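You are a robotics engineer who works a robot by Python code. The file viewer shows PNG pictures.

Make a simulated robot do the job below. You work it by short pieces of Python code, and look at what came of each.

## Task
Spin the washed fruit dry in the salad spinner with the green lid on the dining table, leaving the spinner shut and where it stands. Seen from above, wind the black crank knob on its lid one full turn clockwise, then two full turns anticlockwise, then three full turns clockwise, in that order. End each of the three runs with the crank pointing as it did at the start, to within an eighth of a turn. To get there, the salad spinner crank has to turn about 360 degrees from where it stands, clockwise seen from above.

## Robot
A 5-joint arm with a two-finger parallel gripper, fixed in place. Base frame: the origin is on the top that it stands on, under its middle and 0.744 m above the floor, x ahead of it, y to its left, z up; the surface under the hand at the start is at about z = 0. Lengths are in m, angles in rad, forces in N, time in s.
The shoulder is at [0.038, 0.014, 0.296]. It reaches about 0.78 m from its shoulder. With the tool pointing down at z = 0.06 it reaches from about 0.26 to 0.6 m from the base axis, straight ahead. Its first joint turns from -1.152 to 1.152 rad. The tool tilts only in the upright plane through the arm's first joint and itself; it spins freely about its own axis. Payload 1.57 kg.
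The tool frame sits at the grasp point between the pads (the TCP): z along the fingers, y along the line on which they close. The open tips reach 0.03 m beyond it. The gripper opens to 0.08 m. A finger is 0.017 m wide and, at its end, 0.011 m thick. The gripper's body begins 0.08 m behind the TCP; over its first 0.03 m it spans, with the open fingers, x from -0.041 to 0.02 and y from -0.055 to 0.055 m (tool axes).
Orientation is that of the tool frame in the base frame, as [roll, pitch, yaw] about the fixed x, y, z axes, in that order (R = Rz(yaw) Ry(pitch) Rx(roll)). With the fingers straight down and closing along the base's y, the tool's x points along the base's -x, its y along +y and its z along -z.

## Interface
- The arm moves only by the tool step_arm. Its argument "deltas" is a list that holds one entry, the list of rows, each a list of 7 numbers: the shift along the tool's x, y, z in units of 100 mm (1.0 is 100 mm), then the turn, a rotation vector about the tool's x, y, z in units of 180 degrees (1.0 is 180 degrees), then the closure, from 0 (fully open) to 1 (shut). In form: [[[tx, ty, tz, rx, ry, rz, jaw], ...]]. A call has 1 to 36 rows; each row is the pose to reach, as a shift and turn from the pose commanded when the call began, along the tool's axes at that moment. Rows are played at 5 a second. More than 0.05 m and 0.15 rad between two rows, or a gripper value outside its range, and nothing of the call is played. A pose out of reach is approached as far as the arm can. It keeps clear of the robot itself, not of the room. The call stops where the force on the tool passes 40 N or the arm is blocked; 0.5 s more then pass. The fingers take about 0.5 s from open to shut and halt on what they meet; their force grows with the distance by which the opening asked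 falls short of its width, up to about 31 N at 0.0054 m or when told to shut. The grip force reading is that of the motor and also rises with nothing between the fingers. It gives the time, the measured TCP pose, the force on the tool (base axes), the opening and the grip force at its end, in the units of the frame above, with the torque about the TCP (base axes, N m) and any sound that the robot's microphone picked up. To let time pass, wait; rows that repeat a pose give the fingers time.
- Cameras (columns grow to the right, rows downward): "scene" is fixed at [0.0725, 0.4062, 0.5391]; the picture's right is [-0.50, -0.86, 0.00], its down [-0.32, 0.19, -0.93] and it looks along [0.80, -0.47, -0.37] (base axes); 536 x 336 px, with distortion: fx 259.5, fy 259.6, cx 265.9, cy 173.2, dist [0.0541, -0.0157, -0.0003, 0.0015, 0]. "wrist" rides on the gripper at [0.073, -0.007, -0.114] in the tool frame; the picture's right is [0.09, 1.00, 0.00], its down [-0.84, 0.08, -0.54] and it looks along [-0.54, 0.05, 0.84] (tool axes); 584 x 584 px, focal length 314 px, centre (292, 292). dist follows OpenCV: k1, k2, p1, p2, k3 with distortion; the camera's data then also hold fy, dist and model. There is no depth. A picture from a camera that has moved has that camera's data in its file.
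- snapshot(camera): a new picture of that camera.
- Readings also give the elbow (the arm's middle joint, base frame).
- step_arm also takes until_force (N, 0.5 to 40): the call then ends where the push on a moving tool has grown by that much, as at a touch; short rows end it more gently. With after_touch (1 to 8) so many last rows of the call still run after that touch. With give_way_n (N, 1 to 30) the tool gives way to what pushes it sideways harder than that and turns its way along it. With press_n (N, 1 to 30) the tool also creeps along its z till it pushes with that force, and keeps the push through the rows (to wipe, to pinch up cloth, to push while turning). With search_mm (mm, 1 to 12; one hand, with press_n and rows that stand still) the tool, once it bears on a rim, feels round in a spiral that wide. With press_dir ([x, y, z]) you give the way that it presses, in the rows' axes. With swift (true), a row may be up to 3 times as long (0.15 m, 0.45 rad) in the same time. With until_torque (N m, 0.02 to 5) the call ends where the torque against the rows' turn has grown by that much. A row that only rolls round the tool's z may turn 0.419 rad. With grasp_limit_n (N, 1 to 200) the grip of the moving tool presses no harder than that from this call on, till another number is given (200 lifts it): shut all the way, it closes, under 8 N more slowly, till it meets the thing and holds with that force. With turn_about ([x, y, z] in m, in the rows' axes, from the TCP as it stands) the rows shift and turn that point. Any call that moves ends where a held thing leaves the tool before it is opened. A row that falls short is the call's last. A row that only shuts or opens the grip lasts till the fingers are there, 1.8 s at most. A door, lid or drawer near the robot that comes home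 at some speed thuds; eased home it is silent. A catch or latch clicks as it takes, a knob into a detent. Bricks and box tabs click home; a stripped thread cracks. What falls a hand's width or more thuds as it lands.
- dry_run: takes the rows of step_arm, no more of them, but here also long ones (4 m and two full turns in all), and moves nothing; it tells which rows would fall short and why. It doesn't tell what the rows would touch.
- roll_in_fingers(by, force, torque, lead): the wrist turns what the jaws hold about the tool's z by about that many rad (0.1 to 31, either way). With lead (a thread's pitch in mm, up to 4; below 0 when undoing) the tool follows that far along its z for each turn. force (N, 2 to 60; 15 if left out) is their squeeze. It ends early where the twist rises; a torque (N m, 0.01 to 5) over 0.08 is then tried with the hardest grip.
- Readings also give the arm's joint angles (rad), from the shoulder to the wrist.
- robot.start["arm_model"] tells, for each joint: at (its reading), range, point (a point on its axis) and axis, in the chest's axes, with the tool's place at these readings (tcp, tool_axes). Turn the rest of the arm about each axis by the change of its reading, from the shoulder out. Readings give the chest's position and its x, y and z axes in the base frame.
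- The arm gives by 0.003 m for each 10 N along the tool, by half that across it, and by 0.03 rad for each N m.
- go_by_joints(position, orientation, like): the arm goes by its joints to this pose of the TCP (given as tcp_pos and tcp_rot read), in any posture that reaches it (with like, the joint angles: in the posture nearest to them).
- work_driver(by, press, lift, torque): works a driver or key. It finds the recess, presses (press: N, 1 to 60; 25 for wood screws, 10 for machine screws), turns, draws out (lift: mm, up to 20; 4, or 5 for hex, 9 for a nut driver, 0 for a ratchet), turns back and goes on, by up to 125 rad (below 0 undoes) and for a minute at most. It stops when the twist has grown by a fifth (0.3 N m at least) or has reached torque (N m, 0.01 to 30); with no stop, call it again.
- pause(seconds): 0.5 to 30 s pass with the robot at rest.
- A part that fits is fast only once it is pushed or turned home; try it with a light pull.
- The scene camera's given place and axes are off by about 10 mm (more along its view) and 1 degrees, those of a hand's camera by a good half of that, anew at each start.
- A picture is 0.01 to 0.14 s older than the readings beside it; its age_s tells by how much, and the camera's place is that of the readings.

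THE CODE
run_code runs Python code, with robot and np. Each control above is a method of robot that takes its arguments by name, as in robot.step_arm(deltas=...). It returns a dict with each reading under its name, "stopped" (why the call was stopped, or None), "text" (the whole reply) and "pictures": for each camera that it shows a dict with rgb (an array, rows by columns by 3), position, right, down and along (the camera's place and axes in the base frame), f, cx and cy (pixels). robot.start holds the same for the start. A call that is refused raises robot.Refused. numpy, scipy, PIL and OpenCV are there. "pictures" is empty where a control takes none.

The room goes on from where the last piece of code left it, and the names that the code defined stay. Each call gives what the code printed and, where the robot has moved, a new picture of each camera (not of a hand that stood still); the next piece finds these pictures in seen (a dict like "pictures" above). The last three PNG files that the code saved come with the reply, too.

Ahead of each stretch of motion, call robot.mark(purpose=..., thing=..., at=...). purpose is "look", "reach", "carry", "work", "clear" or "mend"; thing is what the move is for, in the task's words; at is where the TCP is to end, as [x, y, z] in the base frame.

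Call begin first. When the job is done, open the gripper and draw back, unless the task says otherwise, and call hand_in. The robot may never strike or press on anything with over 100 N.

Request:
begin()

```text
The code runs in /workdir/runs/start0.
time_s: 0.0
tcp_pos: [0.3806, 0.1413, 0.3879]
tcp_rot: [3.141, -0.001, -3.141]
force: [0.1, 0.0, -0.4]
torque: [0.0, -0.03, -0.01]
grip_width: 0.08
finger_force: 0.0
joint angles: [-0.354, 0.169, 0.0, 1.292, 0.0, 1.679, 0.356]
elbow: [0.1007, 0.0365, 0.5443]
chest position: [-0.0008, -0.0002, 0.2961]
chest axes: [[1.0, -0.0004, 0.0], [0.0004, 1.0, 0.0], [0.0, 0.0, 1.0]]
at 0 s; pictures: scene, wrist
```

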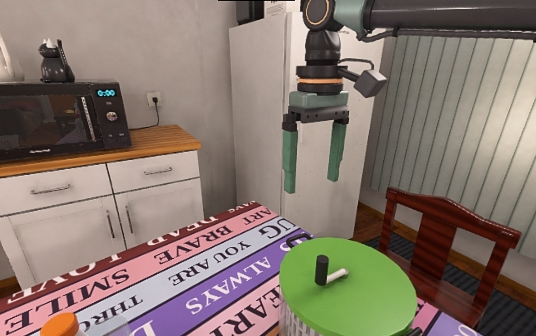

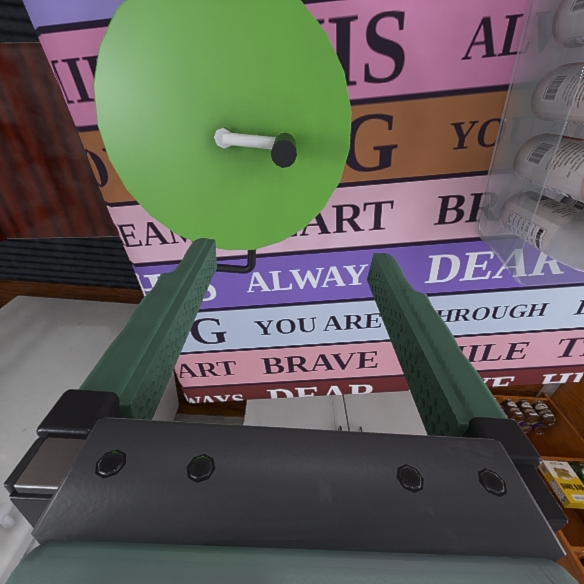

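```python
from PIL import Image
import cv2
s=robot.start
print({k:v for k,v in s.items() if k not in('pictures',)})
for k,p in s['pictures'].items():
    print(k,{a:b for a,b in p.items() if a!='rgb'})
Image.fromarray(s['pictures']['scene']['rgb']).crop((250,200,470,336)).resize((1320,816),Image.BICUBIC).save('a.png')
Image.fromarray(s['pictures']['wrist']['rgb']).crop((70,0,380,300)).resize((1240,1200),Image.BICUBIC).save('b.png')
```

```text
{'stopped': None, 'text': 'time_s: 0.0\ntcp_pos: [0.3806, 0.1413, 0.3879]\ntcp_rot: [3.141, -0.001, -3.141]\nforce: [0.1, 0.0, -0.4]\ntorque: [0.0, -0.03, -0.01]\ngrip_width: 0.08\nfinger_force: 0.0\njoint angles: [-0.354, 0.169, 0.0, 1.292, 0.0, 1.679, 0.356]\nelbow: [0.1007, 0.0365, 0.5443]\nchest position: [-0.0008, -0.0002, 0.2961]\nchest axes: [[1.0, -0.0004, 0.0], [0.0004, 1.0, 0.0], [0.0, 0.0, 1.0]]', 'time_s': 0.0, 'tcp_pos': [0.3806, 0.1413, 0.3879], 'tcp_rot': [3.141, -0.001, -3.141], 'force': [0.1, 0.0, -0.4], 'torque': [0.0, -0.03, -0.01], 'grip_width': 0.08, 'finger_force': 0.0, 'joint angles': [-0.354, 0.169, 0.0, 1.292, 0.0, 1.679, 0.356], 'elbow': [0.1007, 0.0365, 0.5443], 'chest position': [-0.0008, -0.0002, 0.2961], 'chest axes': [[1.0, -0.0004, 0.0], [0.0004, 1.0, 0.0], [0.0, 0.0, 1.0]], 'arm_model': {'at': [-0.35483, 0.16982, 0.0, 1.29207, 0.0, 1.6797, 0.35535], 'range': [[-1.11701, 1.11701], [-1.46608, 2.05949], [0.0, 0.0], [0.03491, 2.56563], [0.0, 0.0], [-1.8675, 2.16421], [-3.00197, 3.00197]], 'point': [[0.0, 0.0, -0.106], [0.0375, 0.0139, 0.0], [0.0497, 0.0184, 0.0762], [0.1004, 0.0372, 0.2499], [0.1881, 0.0697, 0.2841], [0.3798, 0.1407, 0.3065], [0.3798, 0.1407, 0.2465]], 'axis': [[0.0, 0.0, -1.0], [-0.3475, 0.9377, 0.0], [0.0, 0.0, 0.0], [-0.3475, 0.9377, 0.0], [0.0, 0.0, 0.0], [-0.3475, 0.9377, 0.0], [0.0001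, 0.0, -1.0]], 'slides': [False, False, False, False, False, False, False], 'tcp': [0.3798, 0.1407, 0.0915], 'tool_axes': [[-1.0, 0.0004, -0.0001], [0.0004, 1.0, 0.0], [0.0001, 0.0, -1.0]]}}
scene {'position': array([0.0725, 0.4062, 0.5391]), 'right': array([-0.5038, -0.8638,  0.    ]), 'down': array([-0.3219,  0.1878, -0.928 ]), 'along': array([ 0.8016, -0.4675, -0.3727]), 'f': 259.5, 'cx': 265.9, 'cy': 173.2, 'fy': 259.6, 'dist': array([ 0.0541, -0.0157, -0.0003,  0.0015,  0.    ]), 'model': 'radial', 'age_s': 0.047}
wrist {'position': array([0.3074, 0.1341, 0.5016]), 'right': array([-9.140e-02,  9.958e-01,  1.000e-04]), 'down': array([0.8366, 0.0769, 0.5423]), 'along': array([ 0.54  ,  0.0497, -0.8401]), 'f': 313.7, 'cx': 292.0, 'cy': 292.0, 'age_s': 0.045}
at 0 s; pictures: a.png, b.png
```

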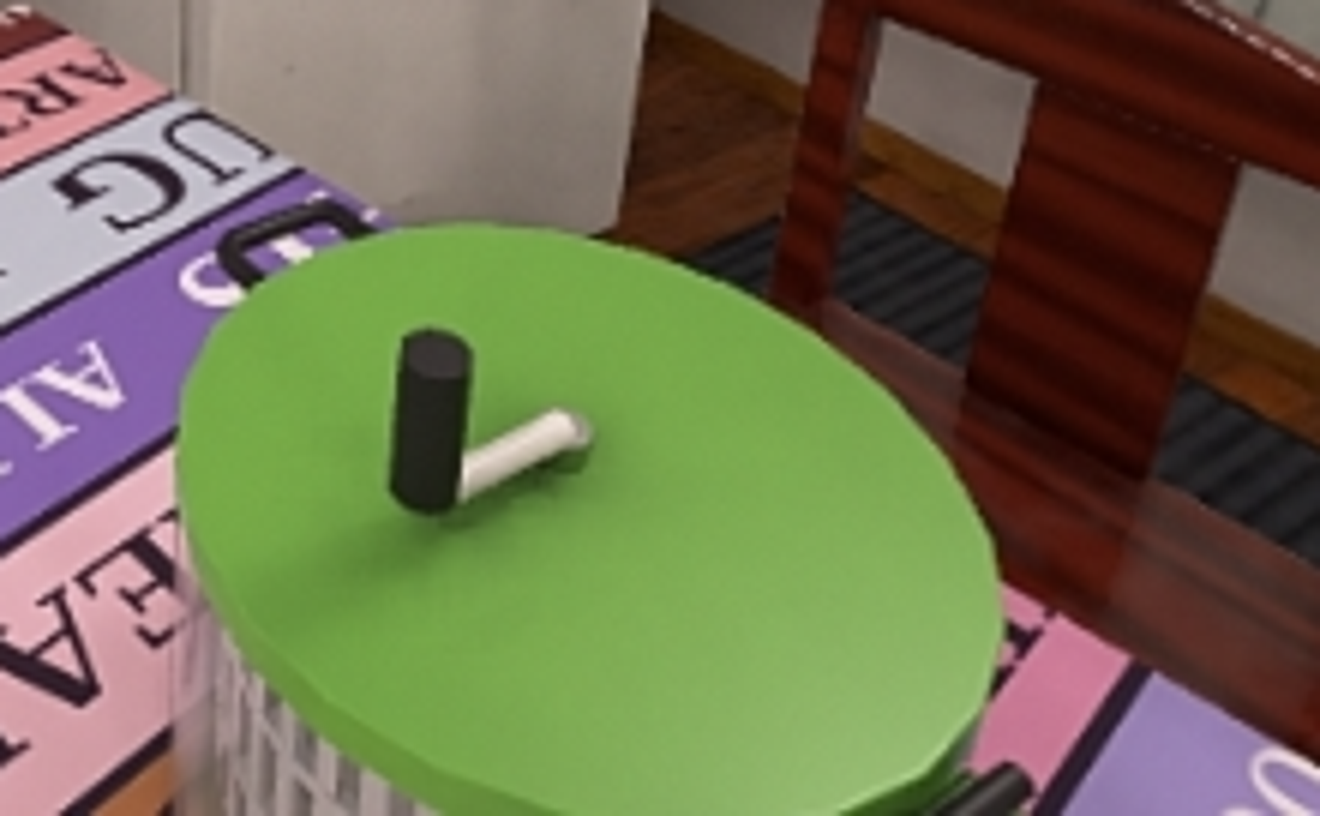

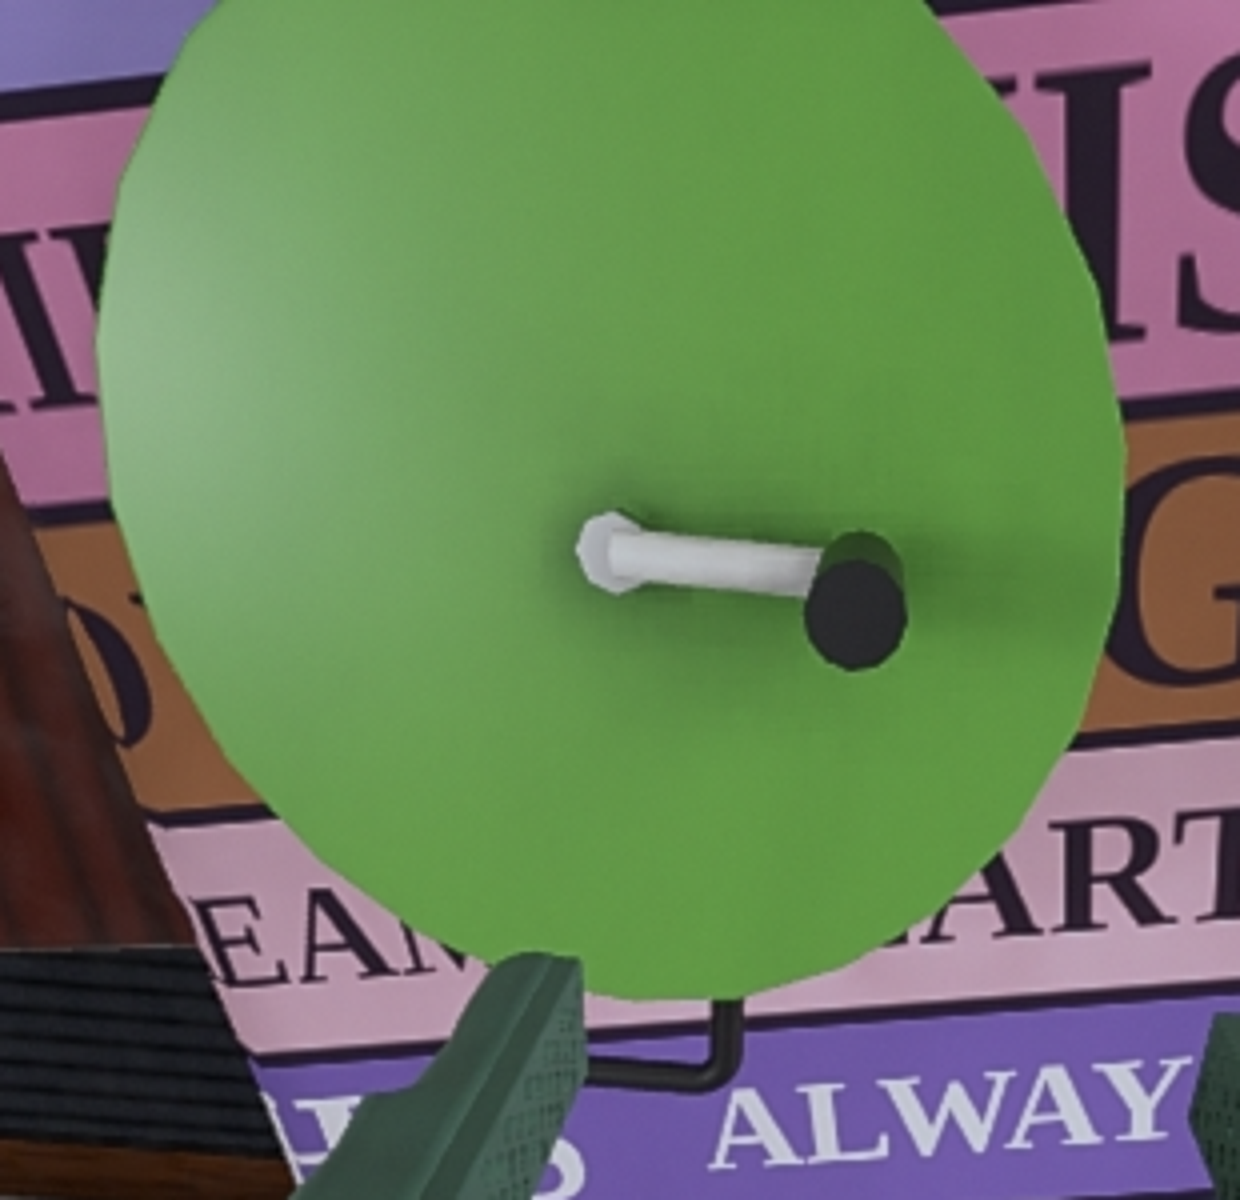

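```python
from scipy.spatial.transform import Rotation as Rot
from scipy.optimize import least_squares
def ray(p,u,v):
    if 'dist' in p:
        K=np.array([[p['f'],0,p['cx']],[0,p['fy'],p['cy']],[0,0,1]])
        x,y=cv2.undistortPoints(np.array([[[u,v]]],float),K,np.array(p['dist'],float))[0,0]
    else:
        x,y=(u-p['cx'])/p['f'],(v-p['cy'])/p['f']
    d=x*p['right']+y*p['down']+p['along']
    return np.array(p['position']),d/np.linalg.norm(d)
def proj(p,X):
    X=np.atleast_2d(X)-p['position']
    c=np.stack([X@p['right'],X@p['down'],X@p['along']],1)
    K=np.array([[p['f'],0,p['cx']],[0,p.get('fy',p['f']),p['cy']],[0,0,1]])
    return cv2.projectPoints(c,np.zeros(3),np.zeros(3),K,np.array(p.get('dist',np.zeros(5)),float))[0][:,0]
def tri(rs):
    A=np.zeros((3,3));b=np.zeros(3)
    for o,d in rs:
        M=np.eye(3)-np.outer(d,d);A+=M;b+=M@o
    X=np.linalg.solve(A,b)
    return X,[np.linalg.norm(np.cross(X-o,d)) for o,d in rs]
S0=s['pictures']['scene'];W0=s['pictures']['wrist']
sc=lambda x,y:(250+x/6-0.5,200+y/6-0.5)
wc=lambda x,y:(70+x/4-.5,y/4-.5)
print('knob top',tri([ray(S0,*sc(436,353)),ray(W0,*wc(856,615))]))
print('hub',tri([ray(S0,*sc(568,428)),ray(W0,*wc(612,553))]))
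def gmask(rgb):
    r,g,b=[rgb[...,i].astype(int) for i in range(3)]
    return ((g>r+12)&(g>b+15)&(g>90)).astype(np.uint8)
for n,p in (('s',S0),('w',W0)):
    m=gmask(p['rgb'])
    Image.fromarray(m*255).save(n+'.png')
```

```text
knob top (array([0.35024112, 0.12985797, 0.22293003]), [np.float64(0.00210833279279474), np.float64(0.0021083327927946946)])
hub (array([0.35006736, 0.06922612, 0.1676959 ]), [np.float64(0.0029449683491937), np.float64(0.002944968349193576)])
at 0 s; pictures: s.png, w.png
```

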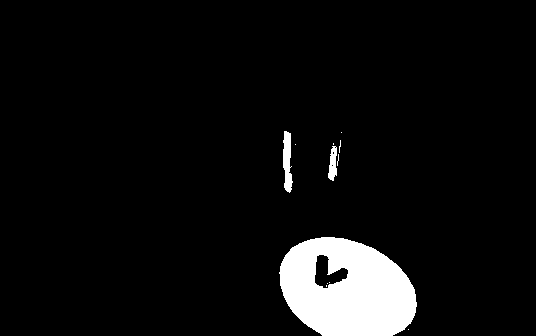

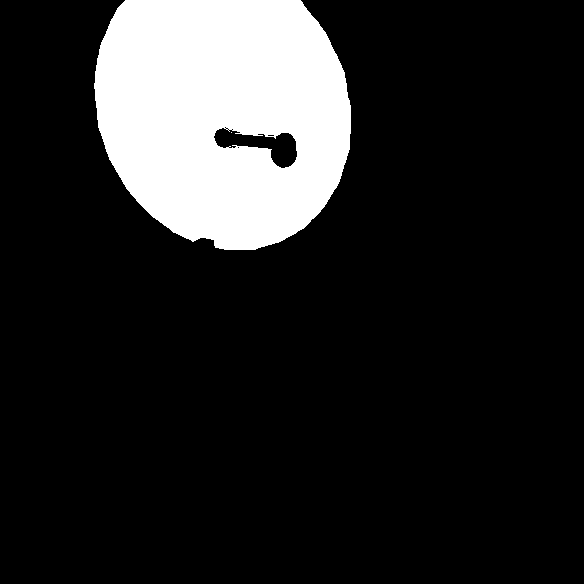

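```python
def Rtool(r): return Rot.from_euler('xyz',r['tcp_rot']).as_matrix()
def overlay(p,pts,box,k,name,col=(255,0,0)):
    im=np.array(Image.fromarray(p['rgb']).crop(box).resize(((box[2]-box[0])*k,(box[3]-box[1])*k),Image.BICUBIC))
    if len(pts):
      for u,v in proj(p,np.array(pts)):
        cv2.circle(im,(int(round((u+.5-box[0])*k)),int(round((v+.5-box[1])*k))),2,col,-1)
    Image.fromarray(im).save(name)
def fingerpts(r):
    R=Rtool(r);t=np.array(r['tcp_pos']);w=r['grip_width']/2
    return [t+R@np.array([x,sg*(w+dy),z]) for x in(-.0085,.0085) for sg in(-1,1) for dy,z in((0,.03),(.011,.03),(0,0))]
overlay(S0,fingerpts(s),(260,90,370,210),9,'a.png')
overlay(W0,fingerpts(s),(140,210,460,360),4,'b.png')
```

```text
at 0 s; pictures: a.png, b.png
```

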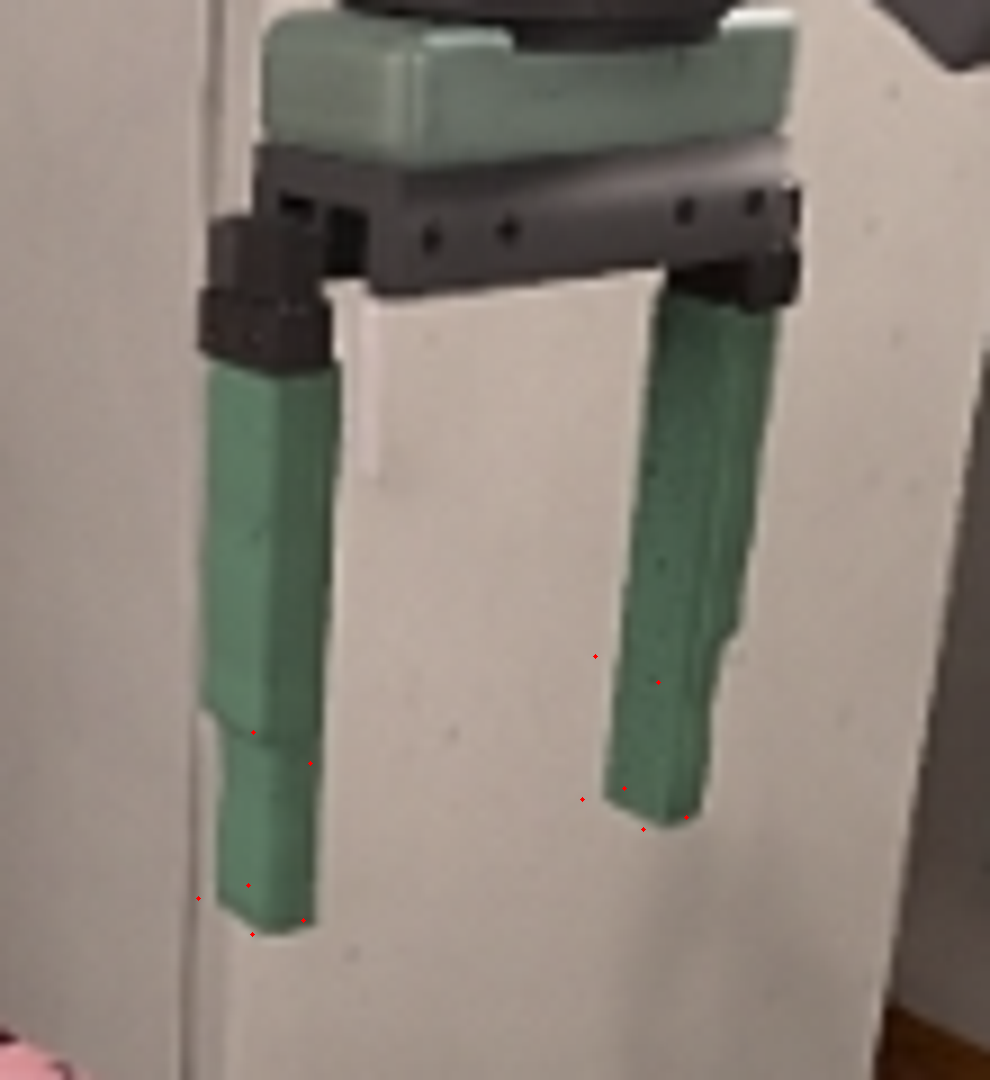

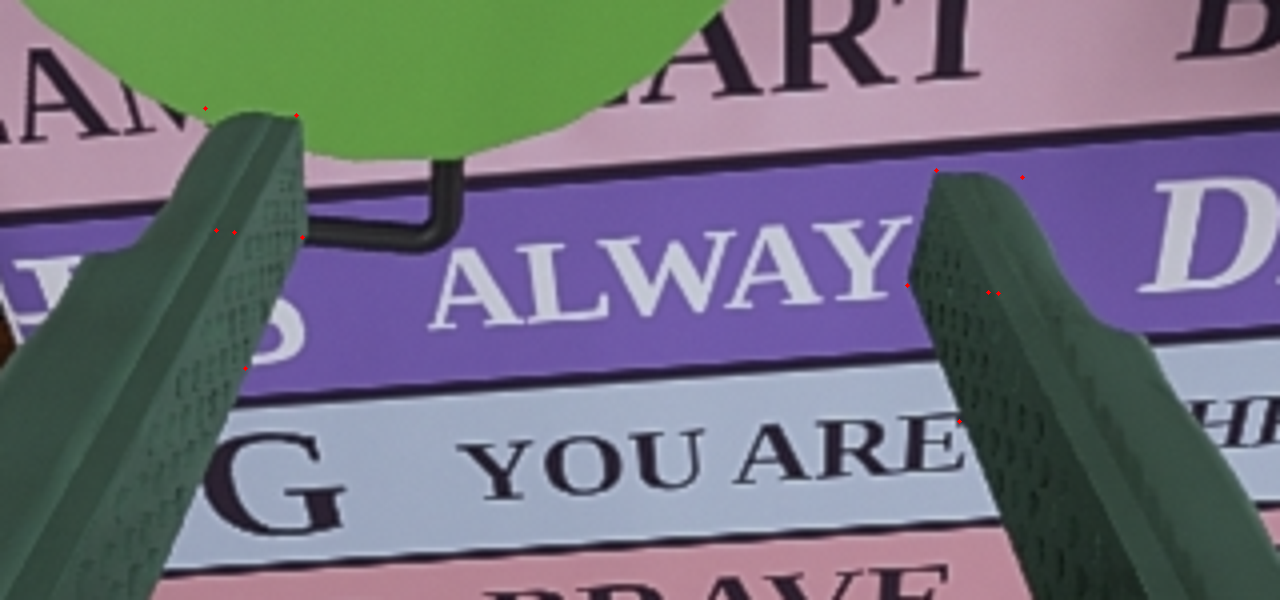

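```python
Rc=np.diag([-1.,1.,-1.])
cmd=np.array(s['tcp_pos'])
def rows_for(pts,jaws):
    return [[*(Rc.T@(np.array(p)-cmd)*10),0,0,0,float(j)] for p,j in zip(pts,jaws)]
def play(pts,jaws,**kw):
    global cmd
    if np.isscalar(jaws): jaws=[jaws]*len(pts)
    r=robot.step_arm(deltas=[[list(map(float,x)) for x in rows_for(pts,jaws)]],**kw)
    cmd=np.array(pts[-1],float) if r['stopped'] is None else np.array(r['tcp_pos'])
    print(r['text'])
    return r
def ease(n):
    t=np.arange(1,n+1)/n
    return t*t*(3-2*t)
tgt=np.array([0.350,0.130,0.272])
robot.mark(purpose='reach',thing='black crank knob of the salad spinner',at=[0.350,0.130,0.218])
e=ease(7)
r1=play([cmd+(tgt-cmd)*a for a in e],0.375*e)
```

```text
time_s: 2.0
tcp_pos: [0.3484, 0.1288, 0.2717]
tcp_rot: [3.141, 0.001, -3.141]
force: [-0.1, -0.5, -0.1]
torque: [-0.01, 0.02, 0.0]
grip_width: 0.0492
finger_force: 0.1
joint angles: [-0.354, 0.044, 0.0, 1.824, 0.0, 1.272, 0.354]
elbow: [0.0724, 0.0255, 0.5534]
joints allow a turn about the tool's z of: [2.618, -3.316]
chest position: [-0.0008, -0.0002, 0.2961]
chest axes: [[1.0, 0.0, 0.0], [0.0, 1.0, 0.0], [0.0, 0.0, 1.0]]
at 2 s; pictures: scene, wrist
```

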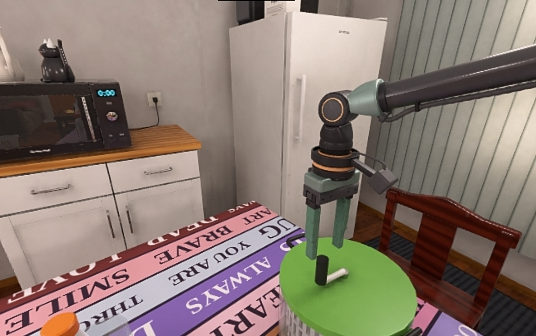

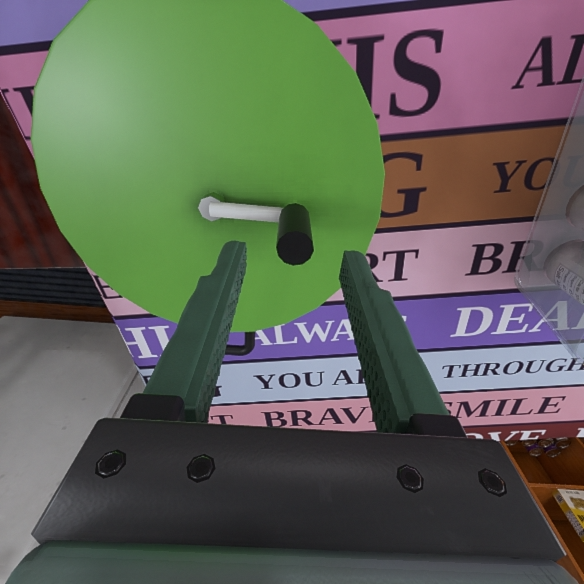

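```python
S1=seen['scene'];W1=seen['wrist']
print({a:b for a,b in W1.items() if a!='rgb'})
overlay(W1,fingerpts(r1),(180,180,380,300),7,'a.png')
overlay(S1,fingerpts(r1),(285,215,365,300),12,'b.png')
overlay(W0,[],(200,115,310,180),12,'c.png')
```

```text
{'position': array([0.2763, 0.1232, 0.3857]), 'right': array([-9.170e-02,  9.958e-01,  4.000e-04]), 'down': array([0.8349, 0.0767, 0.545 ]), 'along': array([ 0.5426,  0.0503, -0.8385]), 'f': 313.7, 'cx': 292.0, 'cy': 292.0, 'age_s': 0.032}
at 2 s; pictures: a.png, b.png, c.png
```

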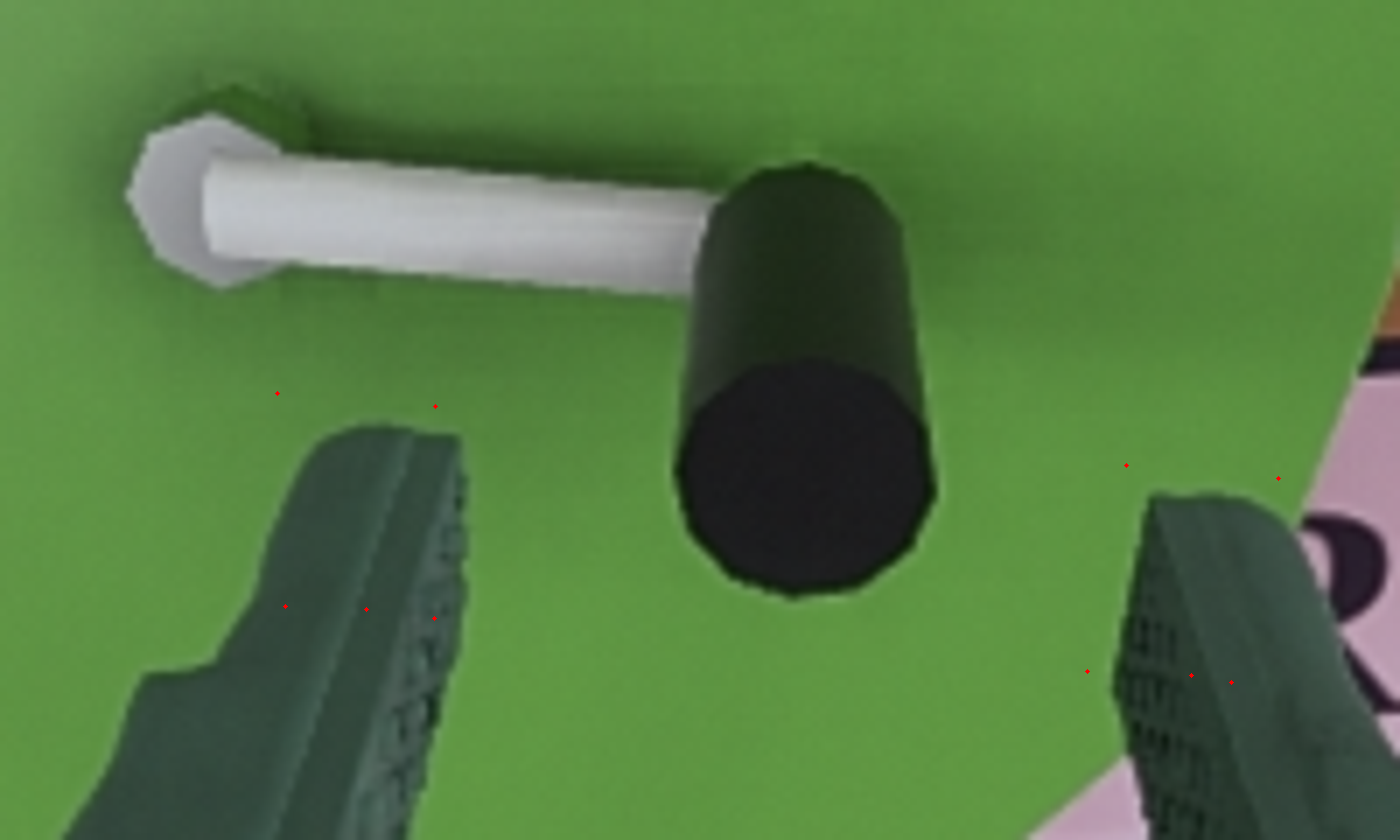

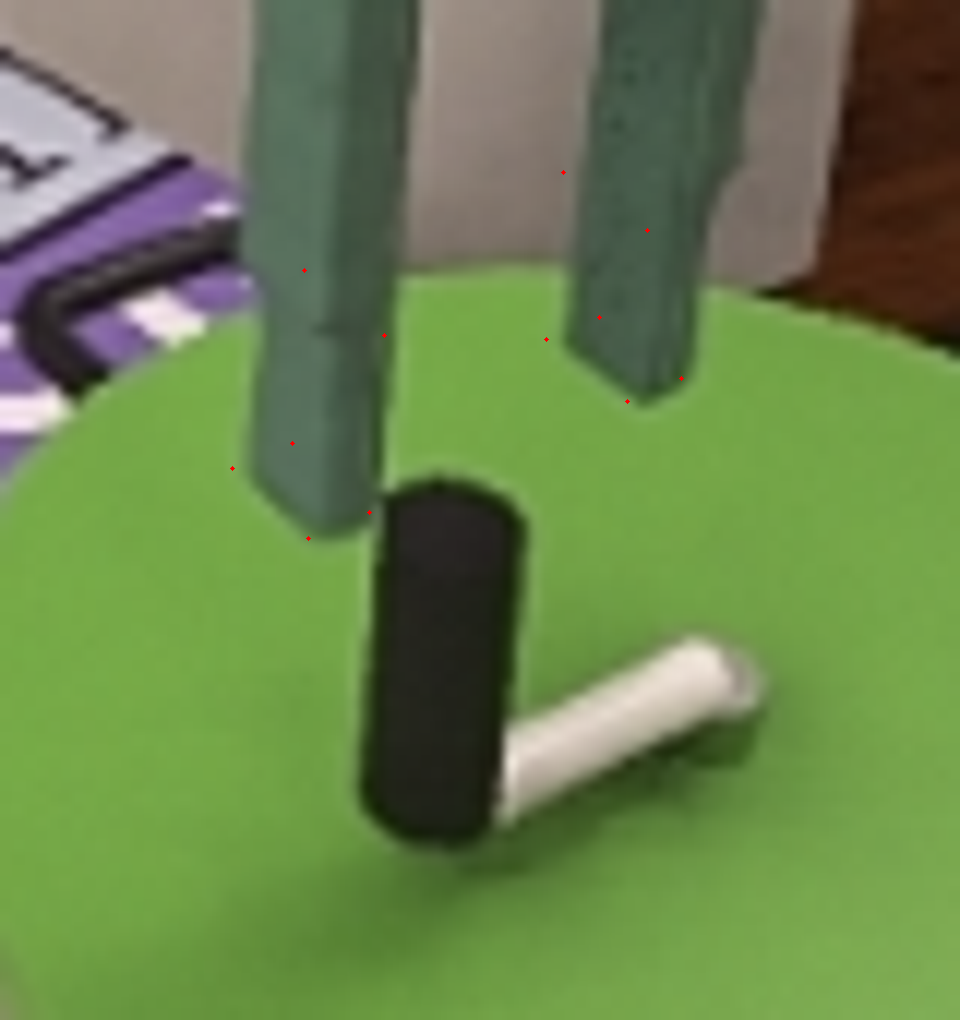

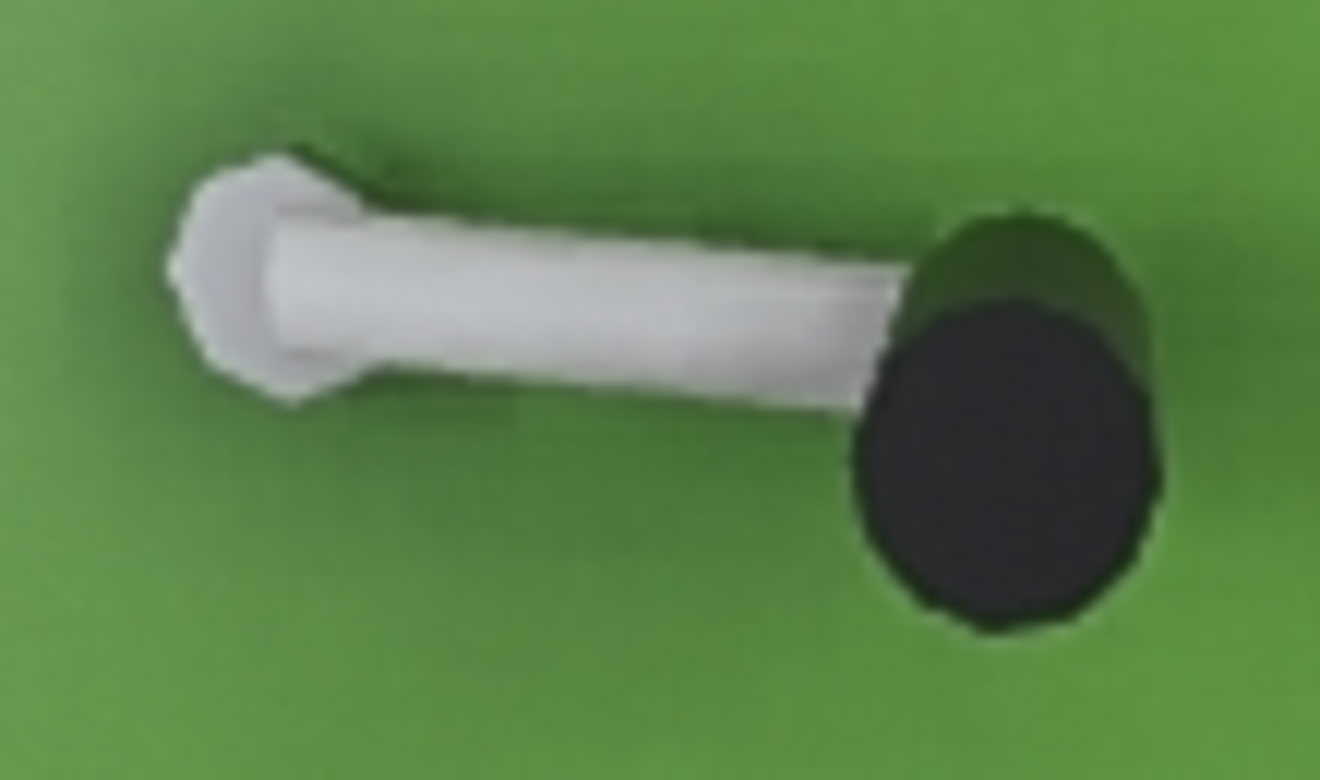

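```python
q=robot.snapshot(camera='wrist')
print(q['text'])
print({a:b for a,b in q['pictures']['wrist'].items() if a!='rgb'})
print({a:b for a,b in r1['pictures'].get('wrist',{}).items() if a!='rgb'})
f1=lambda x,y:(180+x/7-.5,180+y/7-.5)
f0=lambda x,y:(200+x/12-.5,115+y/12-.5)
fs=lambda x,y:(285+x/12-.5,215+y/12-.5)
kt=[ray(W0,*f0(1007,466)),ray(W1,*f1(805,478))]
hb=[ray(W0,*f0(285,278)),ray(W1,*f1(217,202))]
print('knob',tri(kt),tri(kt+[ray(S1,*fs(452-17,520-3))]))
print('hub',tri(hb),tri(hb+[ray(S1,*fs(712-17,682-3))]))
```

```text
taken
{'position': array([0.2763, 0.1232, 0.3857]), 'right': array([-9.170e-02,  9.958e-01,  4.000e-04]), 'down': array([0.8349, 0.0767, 0.545 ]), 'along': array([ 0.5426,  0.0503, -0.8385]), 'f': 313.7, 'cx': 292.0, 'cy': 292.0, 'age_s': 0.032}
{}
knob (array([0.35197079, 0.13138603, 0.22255108]), [np.float64(0.00027376457573334367), np.float64(0.0002737645757333842)]) (array([0.35109185, 0.13105989, 0.22400429]), [np.float64(0.0006987489338930856), np.float64(0.0005312181529819452), np.float64(0.0010069268077681453)])
hub (array([0.35212789, 0.0723466 , 0.16854536]), [np.float64(0.0003420834108919035), np.float64(0.00034208341089196864)]) (array([0.35152084, 0.07138514, 0.16700717]), [np.float64(0.0008198152530104052), np.float64(0.001515093950821762), np.float64(0.0023124468916910315)])
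at 2 s; pictures: none, as the robot has not moved
```

```python
def ortho(p,z,x0=0.15,x1=0.85,y0=-0.2,y1=0.45,res=0.001):
    xs=np.arange(x0,x1,res);ys=np.arange(y0,y1,res)
    X,Y=np.meshgrid(xs,ys,indexing='ij')
    uv=proj(p,np.stack([X.ravel(),Y.ravel(),np.full(X.size,z)],1)).reshape(*X.shape,2).astype(np.float32)
    return cv2.remap(p['rgb'],uv[...,0],uv[...,1],cv2.INTER_CUBIC),uv
o0,uv0=ortho(W0,0);o1,uv1=ortho(W1,0)
g0=cv2.cvtColor(o0,cv2.COLOR_RGB2GRAY);g1=cv2.cvtColor(o1,cv2.COLOR_RGB2GRAY)
p0=cv2.goodFeaturesToTrack(g0,600,0.03,7)
p1,st,err=cv2.calcOpticalFlowPyrLK(g0,g1,p0,None,winSize=(21,21),maxLevel=1)
ok=(st[:,0]==1)&(err[:,0]<12)&(np.linalg.norm((p1-p0)[:,0],axis=1)<6)
a=p0[ok,0];b=p1[ok,0]
v=np.hstack([o0,o1]).copy()
for x,y in a: cv2.circle(v,(int(x),int(y)),2,(255,255,0),-1)
for x,y in b: cv2.circle(v,(int(x)+o0.shape[1],int(y)),2,(255,255,0),-1)
Image.fromarray(v).save('a.png')
to3=lambda a:np.stack([0.15+a[:,1]*.001,-0.2+a[:,0]*.001,0*a[:,0]],1).astype(float)
m0=proj(W0,to3(a));m1=proj(W1,to3(b))
def adj(p,rv,pos):
    R=Rot.from_rotvec(rv).as_matrix();q=dict(p)
    for k in('right','down','along'):q[k]=R@p[k]
    q['position']=np.array(pos);return q
def onplane(p,uv,z):
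    uv=np.atleast_2d(uv)
    d=((uv[:,:1]-p['cx'])/p['f'])*p['right']+((uv[:,1:]-p['cy'])/p['f'])*p['down']+p['along']
    return p['position']+d*((z-p['position'][2])/d[:,2:])
base=np.array([-0.0308,-0.0112,-0.1159])
def cams(x): return adj(W0,x[:3],W0['position']),adj(W1,x[3:6],W0['position']+base+x[6:9])
def res(x):
    A,B=cams(x)
    return np.concatenate([((proj(B,onplane(A,m0,x[9]))-m1)/0.3).ravel(),x[:6]/0.01,x[6:9]/0.0005,[x[9]/0.005]])
sol=least_squares(res,np.zeros(10),loss='soft_l1',x_scale=0.001)
print(len(a),sol.x.round(4),np.median(np.abs(sol.fun))*0.3)
A,B=cams(sol.x)
K,_=tri([ray(A,*f0(1007,466)),ray(B,*f1(805,478))]);print(K,_)
H,_=tri([ray(A,*f0(285,278)),ray(B,*f1(217,202))]);print(H,_,K-H)
print('knob dia',np.linalg.norm(np.diff(onplane(B,[f1(675,470),f1(936,488)],K[2]),axis=0)),np.linalg.norm(np.diff(onplane(A,[f0(852,455),f0(1162,475)],K[2]),axis=0)))
for P in (A,B):
    m=gmask(P['rgb']);cs,_=cv2.findContours(m,cv2.RETR_EXTERNAL,cv2.CHAIN_APPROX_NONE)
    c=max(cs,key=len)[:,0].astype(float);c=c[c[:,1]>2]
    for z in(0.145,0.15,0.155,0.16):
        X=onplane(P,c,z)[:,:2]
        f=least_squares(lambda x:(np.linalg.norm(X-x[:2],axis=1)-x[2])/0.001,[.35,.07,.12],loss='cauchy');print(z,f.x.round(4))
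```

```text
197 [ 0.0022 -0.0016  0.0013  0.0009  0.0007  0.0017 -0.0001  0.0002  0.0001
 -0.0027] 0.0350249874993267
[0.35270933 0.13184411 0.22101907] [np.float64(7.495130305925618e-05), np.float64(7.495130305928472e-05)]
[0.3528977  0.0724922  0.16679898] [np.float64(1.2115172778576507e-05), np.float64(1.2115172778645973e-05)] [-0.00018837  0.05935191  0.05422009]
knob dia 0.021470132679960532 0.02141852560393558
0.145 [0.3542 0.0709 0.1269]
0.15 [0.3535 0.0718 0.1251]
0.155 [0.3529 0.0727 0.1234]
0.16 [0.3522 0.0736 0.1216]
0.145 [0.3559 0.0706 0.1286]
0.15 [0.3542 0.0717 0.126 ]
0.155 [0.3526 0.0728 0.1233]
0.16 [0.3509 0.0738 0.1206]
at 2 s; pictures: a.png
```

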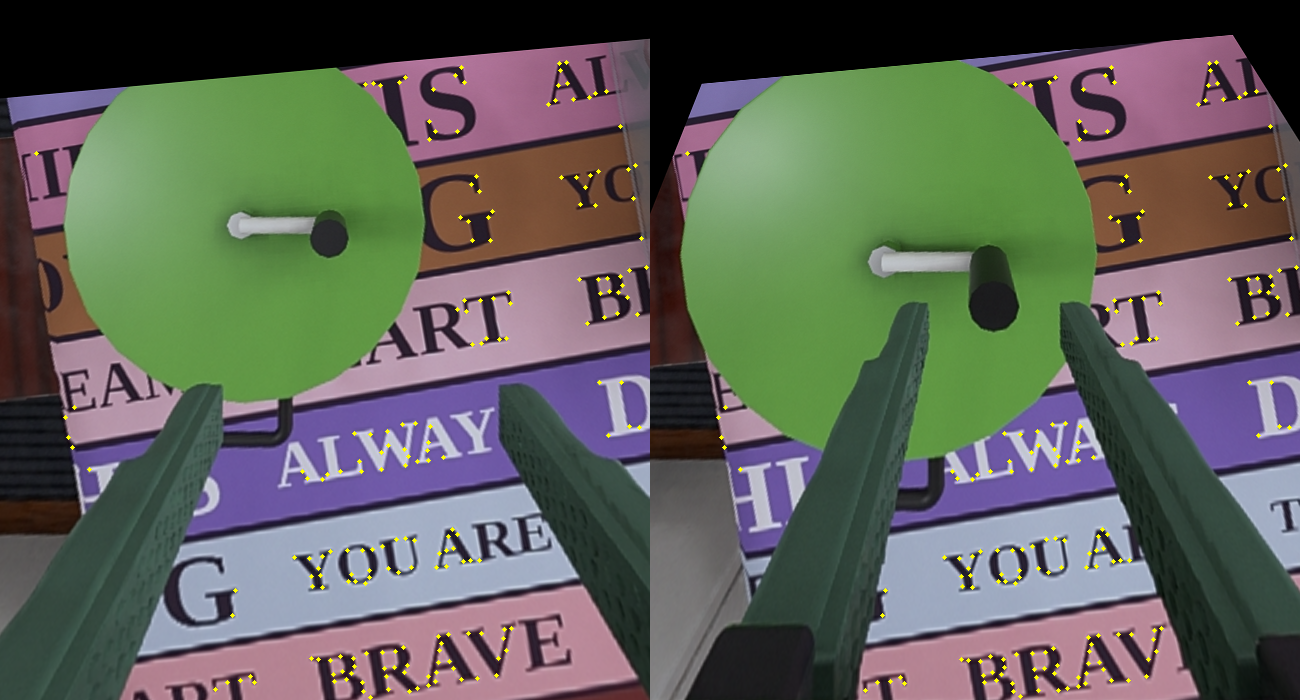

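```python
for z in (0.239,0.242,0.245):
    F=onplane(B,[f1(460,436),f1(1150,495),f1(1114,690)],z)
    print(z,F.round(4).tolist(),'w',F[1,1]-F[0,1],'mid',(F[1,0]+F[2,0])/2,(F[0,1]+F[1,1])/2)
    g=lambda x,y:(140+x/4-.5,210+y/4-.5)
    F=onplane(B,[g(301,118),g(935,172),g(908,283)],z)
    print(z,F.round(4).tolist(),'w',F[1,1]-F[0,1],'mid',(F[1,0]+F[2,0])/2,(F[0,1]+F[1,1])/2)
G=np.array([0.3525,0.1315,0.216]);Rr=0.0593
C=G-[0,Rr,0]
pts=[G]+[C+Rr*np.array([np.cos(t),np.sin(t),0]) for t in np.pi/2-np.arange(1,25)/24*2*np.pi]
print(robot.dry_run(deltas=[[list(map(float,x)) for x in rows_for(pts,[.375]*25)]])['text'])
```

```text
0.239 [[0.3434, 0.1058, 0.239], [0.3434, 0.1563, 0.239], [0.36, 0.1566, 0.239]] w 0.05046464327188856 mid 0.3516979404344676 0.13106598767754832
0.239 [[0.3433, 0.0906, 0.239], [0.3433, 0.1717, 0.239], [0.36, 0.1719, 0.239]] w 0.08110582082994217 mid 0.3516082006092667 0.13112396044820648
0.242 [[0.342, 0.1062, 0.242], [0.342, 0.1556, 0.242], [0.3583, 0.1559, 0.242]] w 0.049433506176439684 mid 0.3501606814523849 0.13090344274022608
0.242 [[0.3419, 0.0912, 0.242], [0.3419, 0.1707, 0.242], [0.3583, 0.1709, 0.242]] w 0.07944859677974919 mid 0.3500727752686546 0.13096023096125753
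0.245 [[0.3407, 0.1065, 0.245], [0.3406, 0.1549, 0.245], [0.3566, 0.1552, 0.245]] w 0.048402369080990826 mid 0.34862342247030215 0.13074089780290388
0.245 [[0.3406, 0.0919, 0.245], [0.3405, 0.1697, 0.245], [0.3566, 0.1699, 0.245]] w 0.07779137272955625 mid 0.3485373499280425 0.13079650147430855
every row is in reach
at 2 s; pictures: scene, wrist
```

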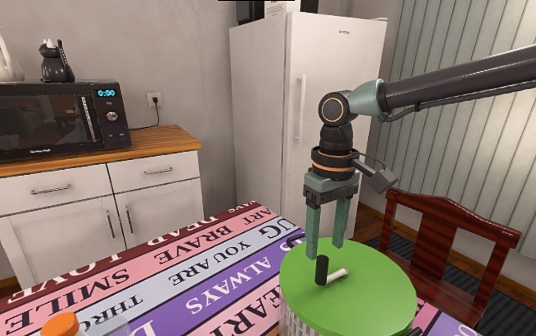

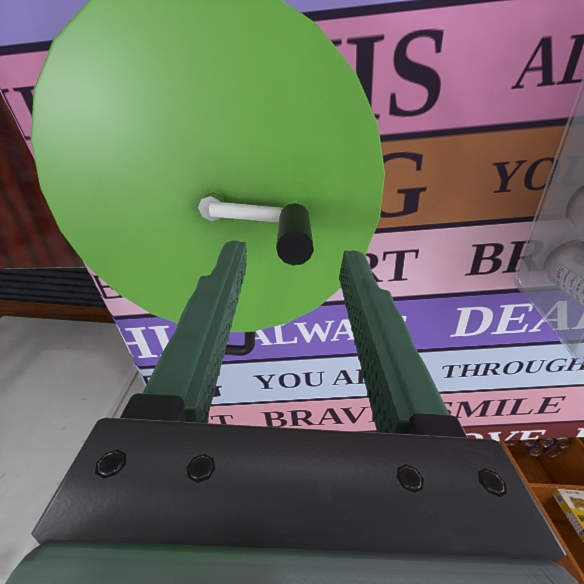

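```python
G=np.array([0.352,0.1308,0.217])
robot.mark(purpose='reach',thing='black crank knob of the salad spinner',at=G.tolist())
e=ease(5)
r2=play([cmd+(G-cmd)*a for a in e]+[G,G],list(0.375+0.15*e)+[1,1],grasp_limit_n=12)
```

```text
time_s: 4.9
tcp_pos: [0.3514, 0.1298, 0.2149]
tcp_rot: [3.141, -0.001, -3.141]
force: [-0.6, -0.6, 0.3]
mean force: [0.45, -1.14, -0.1]
torque: [0.11, 0.06, -0.02]
grip_width: 0.0216
finger_force: 12.0
joint angles: [-0.354, 0.122, 0.0, 1.929, 0.0, 1.091, 0.354]
elbow: [0.0882, 0.0317, 0.5478]
joints allow a turn about the tool's z of: [2.618, -3.316]
chest position: [-0.0008, -0.0002, 0.2961]
chest axes: [[1.0, 0.0, 0.0], [0.0, 1.0, 0.0], [0.0, 0.0, 1.0]]
at 5 s; pictures: scene, wrist
```

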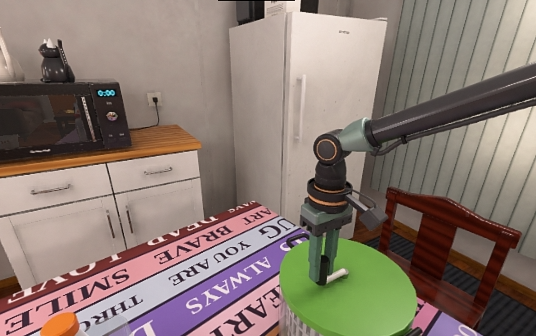

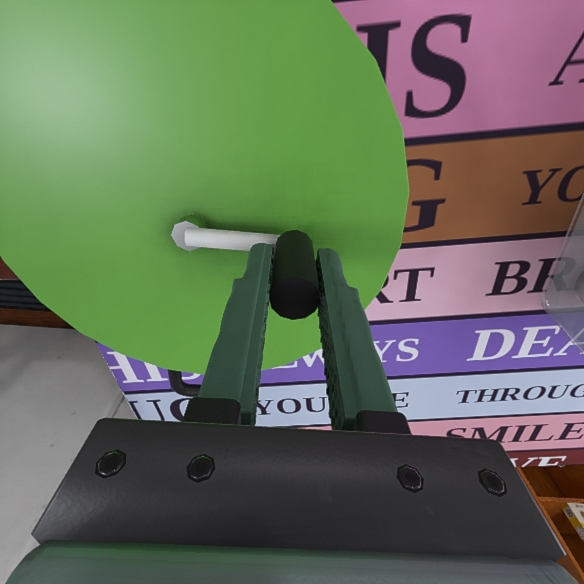

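```python
def locate(W,guess):
    # wrist camera pose from the tablecloth, in the frame of A
    P=adj(W,np.zeros(3),guess);zt=sol.x[9]
    for it in range(2):
        oa,_=ortho(A,zt);ob,_=ortho(P,zt)
        ga=cv2.cvtColor(oa,cv2.COLOR_RGB2GRAY);gb=cv2.cvtColor(ob,cv2.COLOR_RGB2GRAY)
        p0=cv2.goodFeaturesToTrack(ga,600,0.03,7)
        p1,st,err=cv2.calcOpticalFlowPyrLK(ga,gb,p0,None,winSize=(21,21),maxLevel=1)
        ok=(st[:,0]==1)&(err[:,0]<14)&(np.linalg.norm((p1-p0)[:,0],axis=1)<6)
        Xa=to3(p0[ok,0])+[0,0,zt];uv=proj(P,to3(p1[ok,0])+[0,0,zt])
        f=least_squares(lambda x:np.concatenate([((proj(adj(P,x[:3],P['position']+x[3:]),Xa)-uv)/.3).ravel(),x[3:]/.002]),np.zeros(6),loss='cauchy',x_scale=.001)
        P=adj(P,f.x[:3],P['position']+f.x[3:])
    return P,ok.sum()
camoff=B['position']-np.array([0.350,0.130,0.272])
def lidfit(P):
    m=gmask(P['rgb']);cs,_=cv2.findContours(m,cv2.RETR_EXTERNAL,cv2.CHAIN_APPROX_NONE)
    c=np.vstack([c[:,0] for c in cs if len(c)>100]).astype(float);c=c[(c.min(1)>2)&(c.max(1)<581)]
    X=onplane(P,c,0.1548)[:,:2]
    X=X[np.abs(np.linalg.norm(X-[.3528,.0727],axis=1)-.1234)<.015]
    return least_squares(lambda x:(np.linalg.norm(X-x[:2],axis=1)-x[2])/0.001,[.3528,.0727,.1234],loss='cauchy').x
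W2=seen['wrist'];P2,n=locate(W2,cmd+camoff)
print(n,P2['position']-camoff-cmd,lidfit(P2))
overlay(P2,[K,H]+[K+.0107*np.array([np.cos(t),np.sin(t),0]) for t in np.arange(12)*np.pi/6],(160,200,360,340),7,'a.png')
overlay(seen['scene'],[],(285,215,365,300),12,'b.png')
```

```text
87 [ 0.00078656  0.00012585 -0.00058091] [0.35242933 0.07252093 0.12343892]
at 5 s; pictures: a.png, b.png
```

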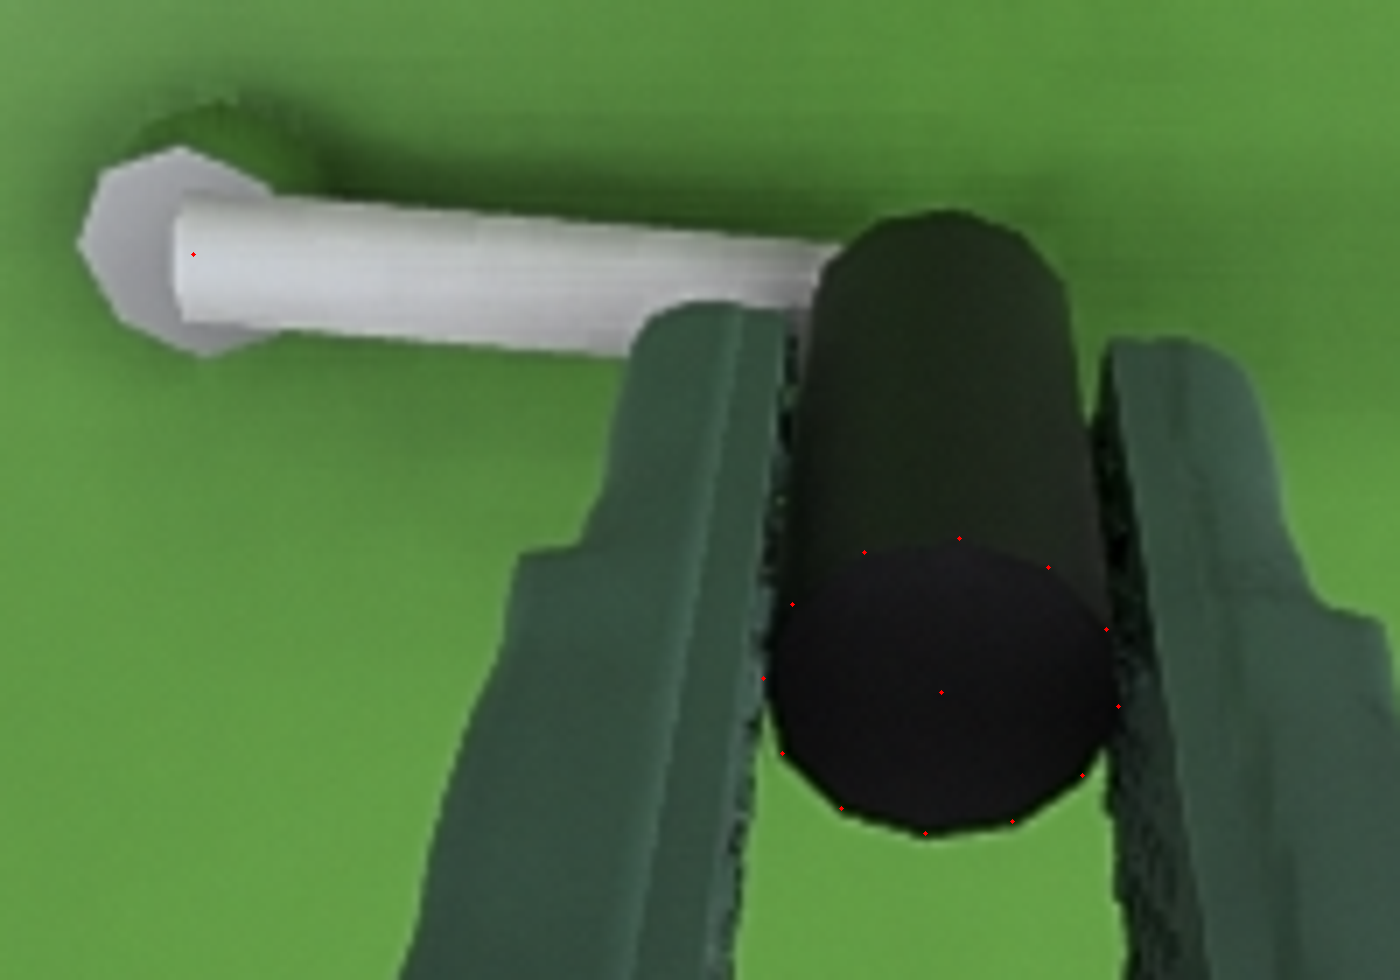

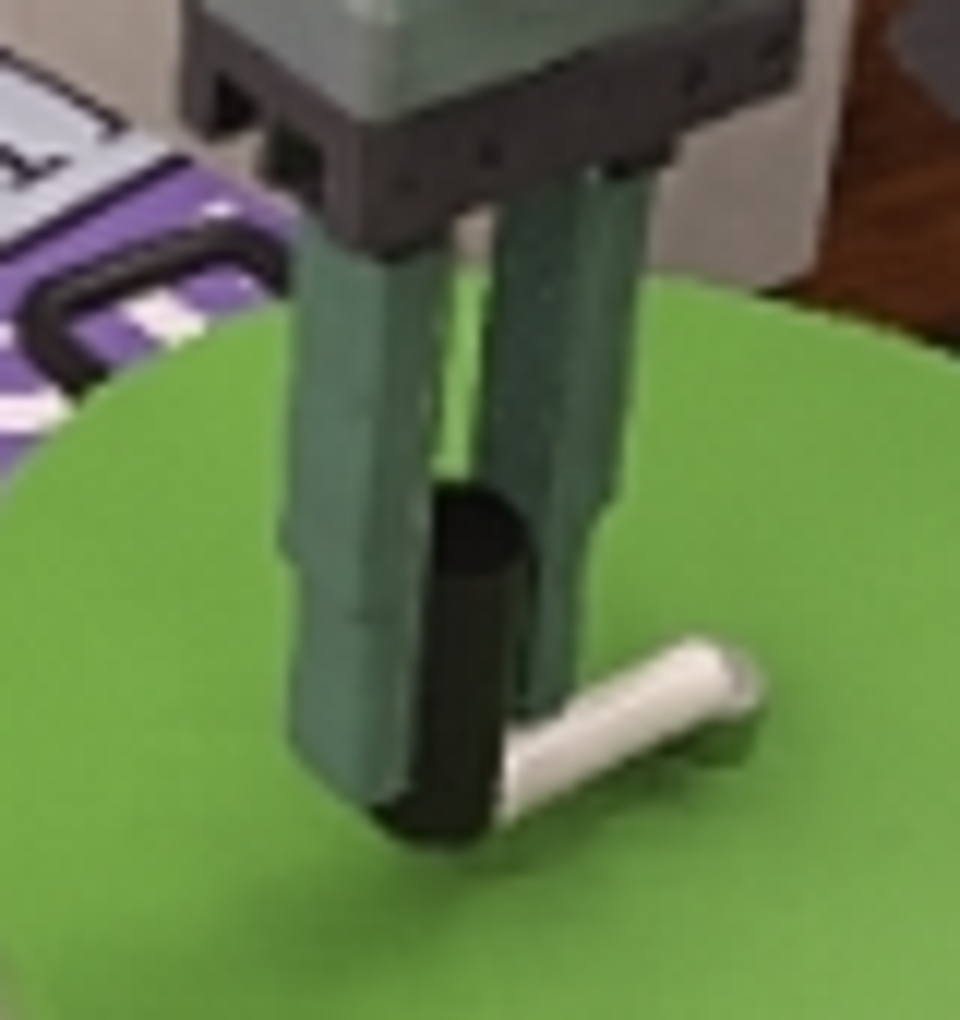

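```python
Rr=0.0594
C=G-np.array([0,Rr,0])
def circ(deg,R=None):   # deg: clockwise from the start, seen from above
    t=np.pi/2-np.radians(deg)
    return C+(R or Rr)*np.array([np.cos(t),np.sin(t),0])
robot.mark(purpose='work',thing='black crank knob: one full turn clockwise',at=G.tolist())
r3=play([circ(d) for d in (3,10,19,29,39,49,59,69,78,86,90)],1)
def check():
    W=robot.snapshot(camera='wrist')['pictures']['wrist']
    P,n=locate(W,cmd+camoff)
    print(n,'hand off',(P['position']-camoff-cmd).round(4),'lid',lidfit(P).round(4))
    return P
P3=check()
```

```text
time_s: 7.4
tcp_pos: [0.4123, 0.0721, 0.2161]
tcp_rot: [3.14, 0.007, 3.137]
force: [4.2, 4.3, 0.1]
torque: [0.11, -0.04, -0.12]
grip_width: 0.0216
finger_force: 11.9
joint angles: [-0.173, 0.274, 0.0, 1.731, 0.0, 1.127, 0.178]
elbow: [0.1317, 0.0269, 0.5378]
joints allow a turn about the tool's z of: [2.793, -3.142]
chest position: [-0.0008, -0.0002, 0.2961]
chest axes: [[1.0, 0.0, 0.0], [0.0, 1.0, 0.0], [0.0, 0.0, 1.0]]
77 hand off [ 0.0017  0.0018 -0.0002] lid [0.4356 0.0644 0.0461]
at 8 s; pictures: scene, wrist
```

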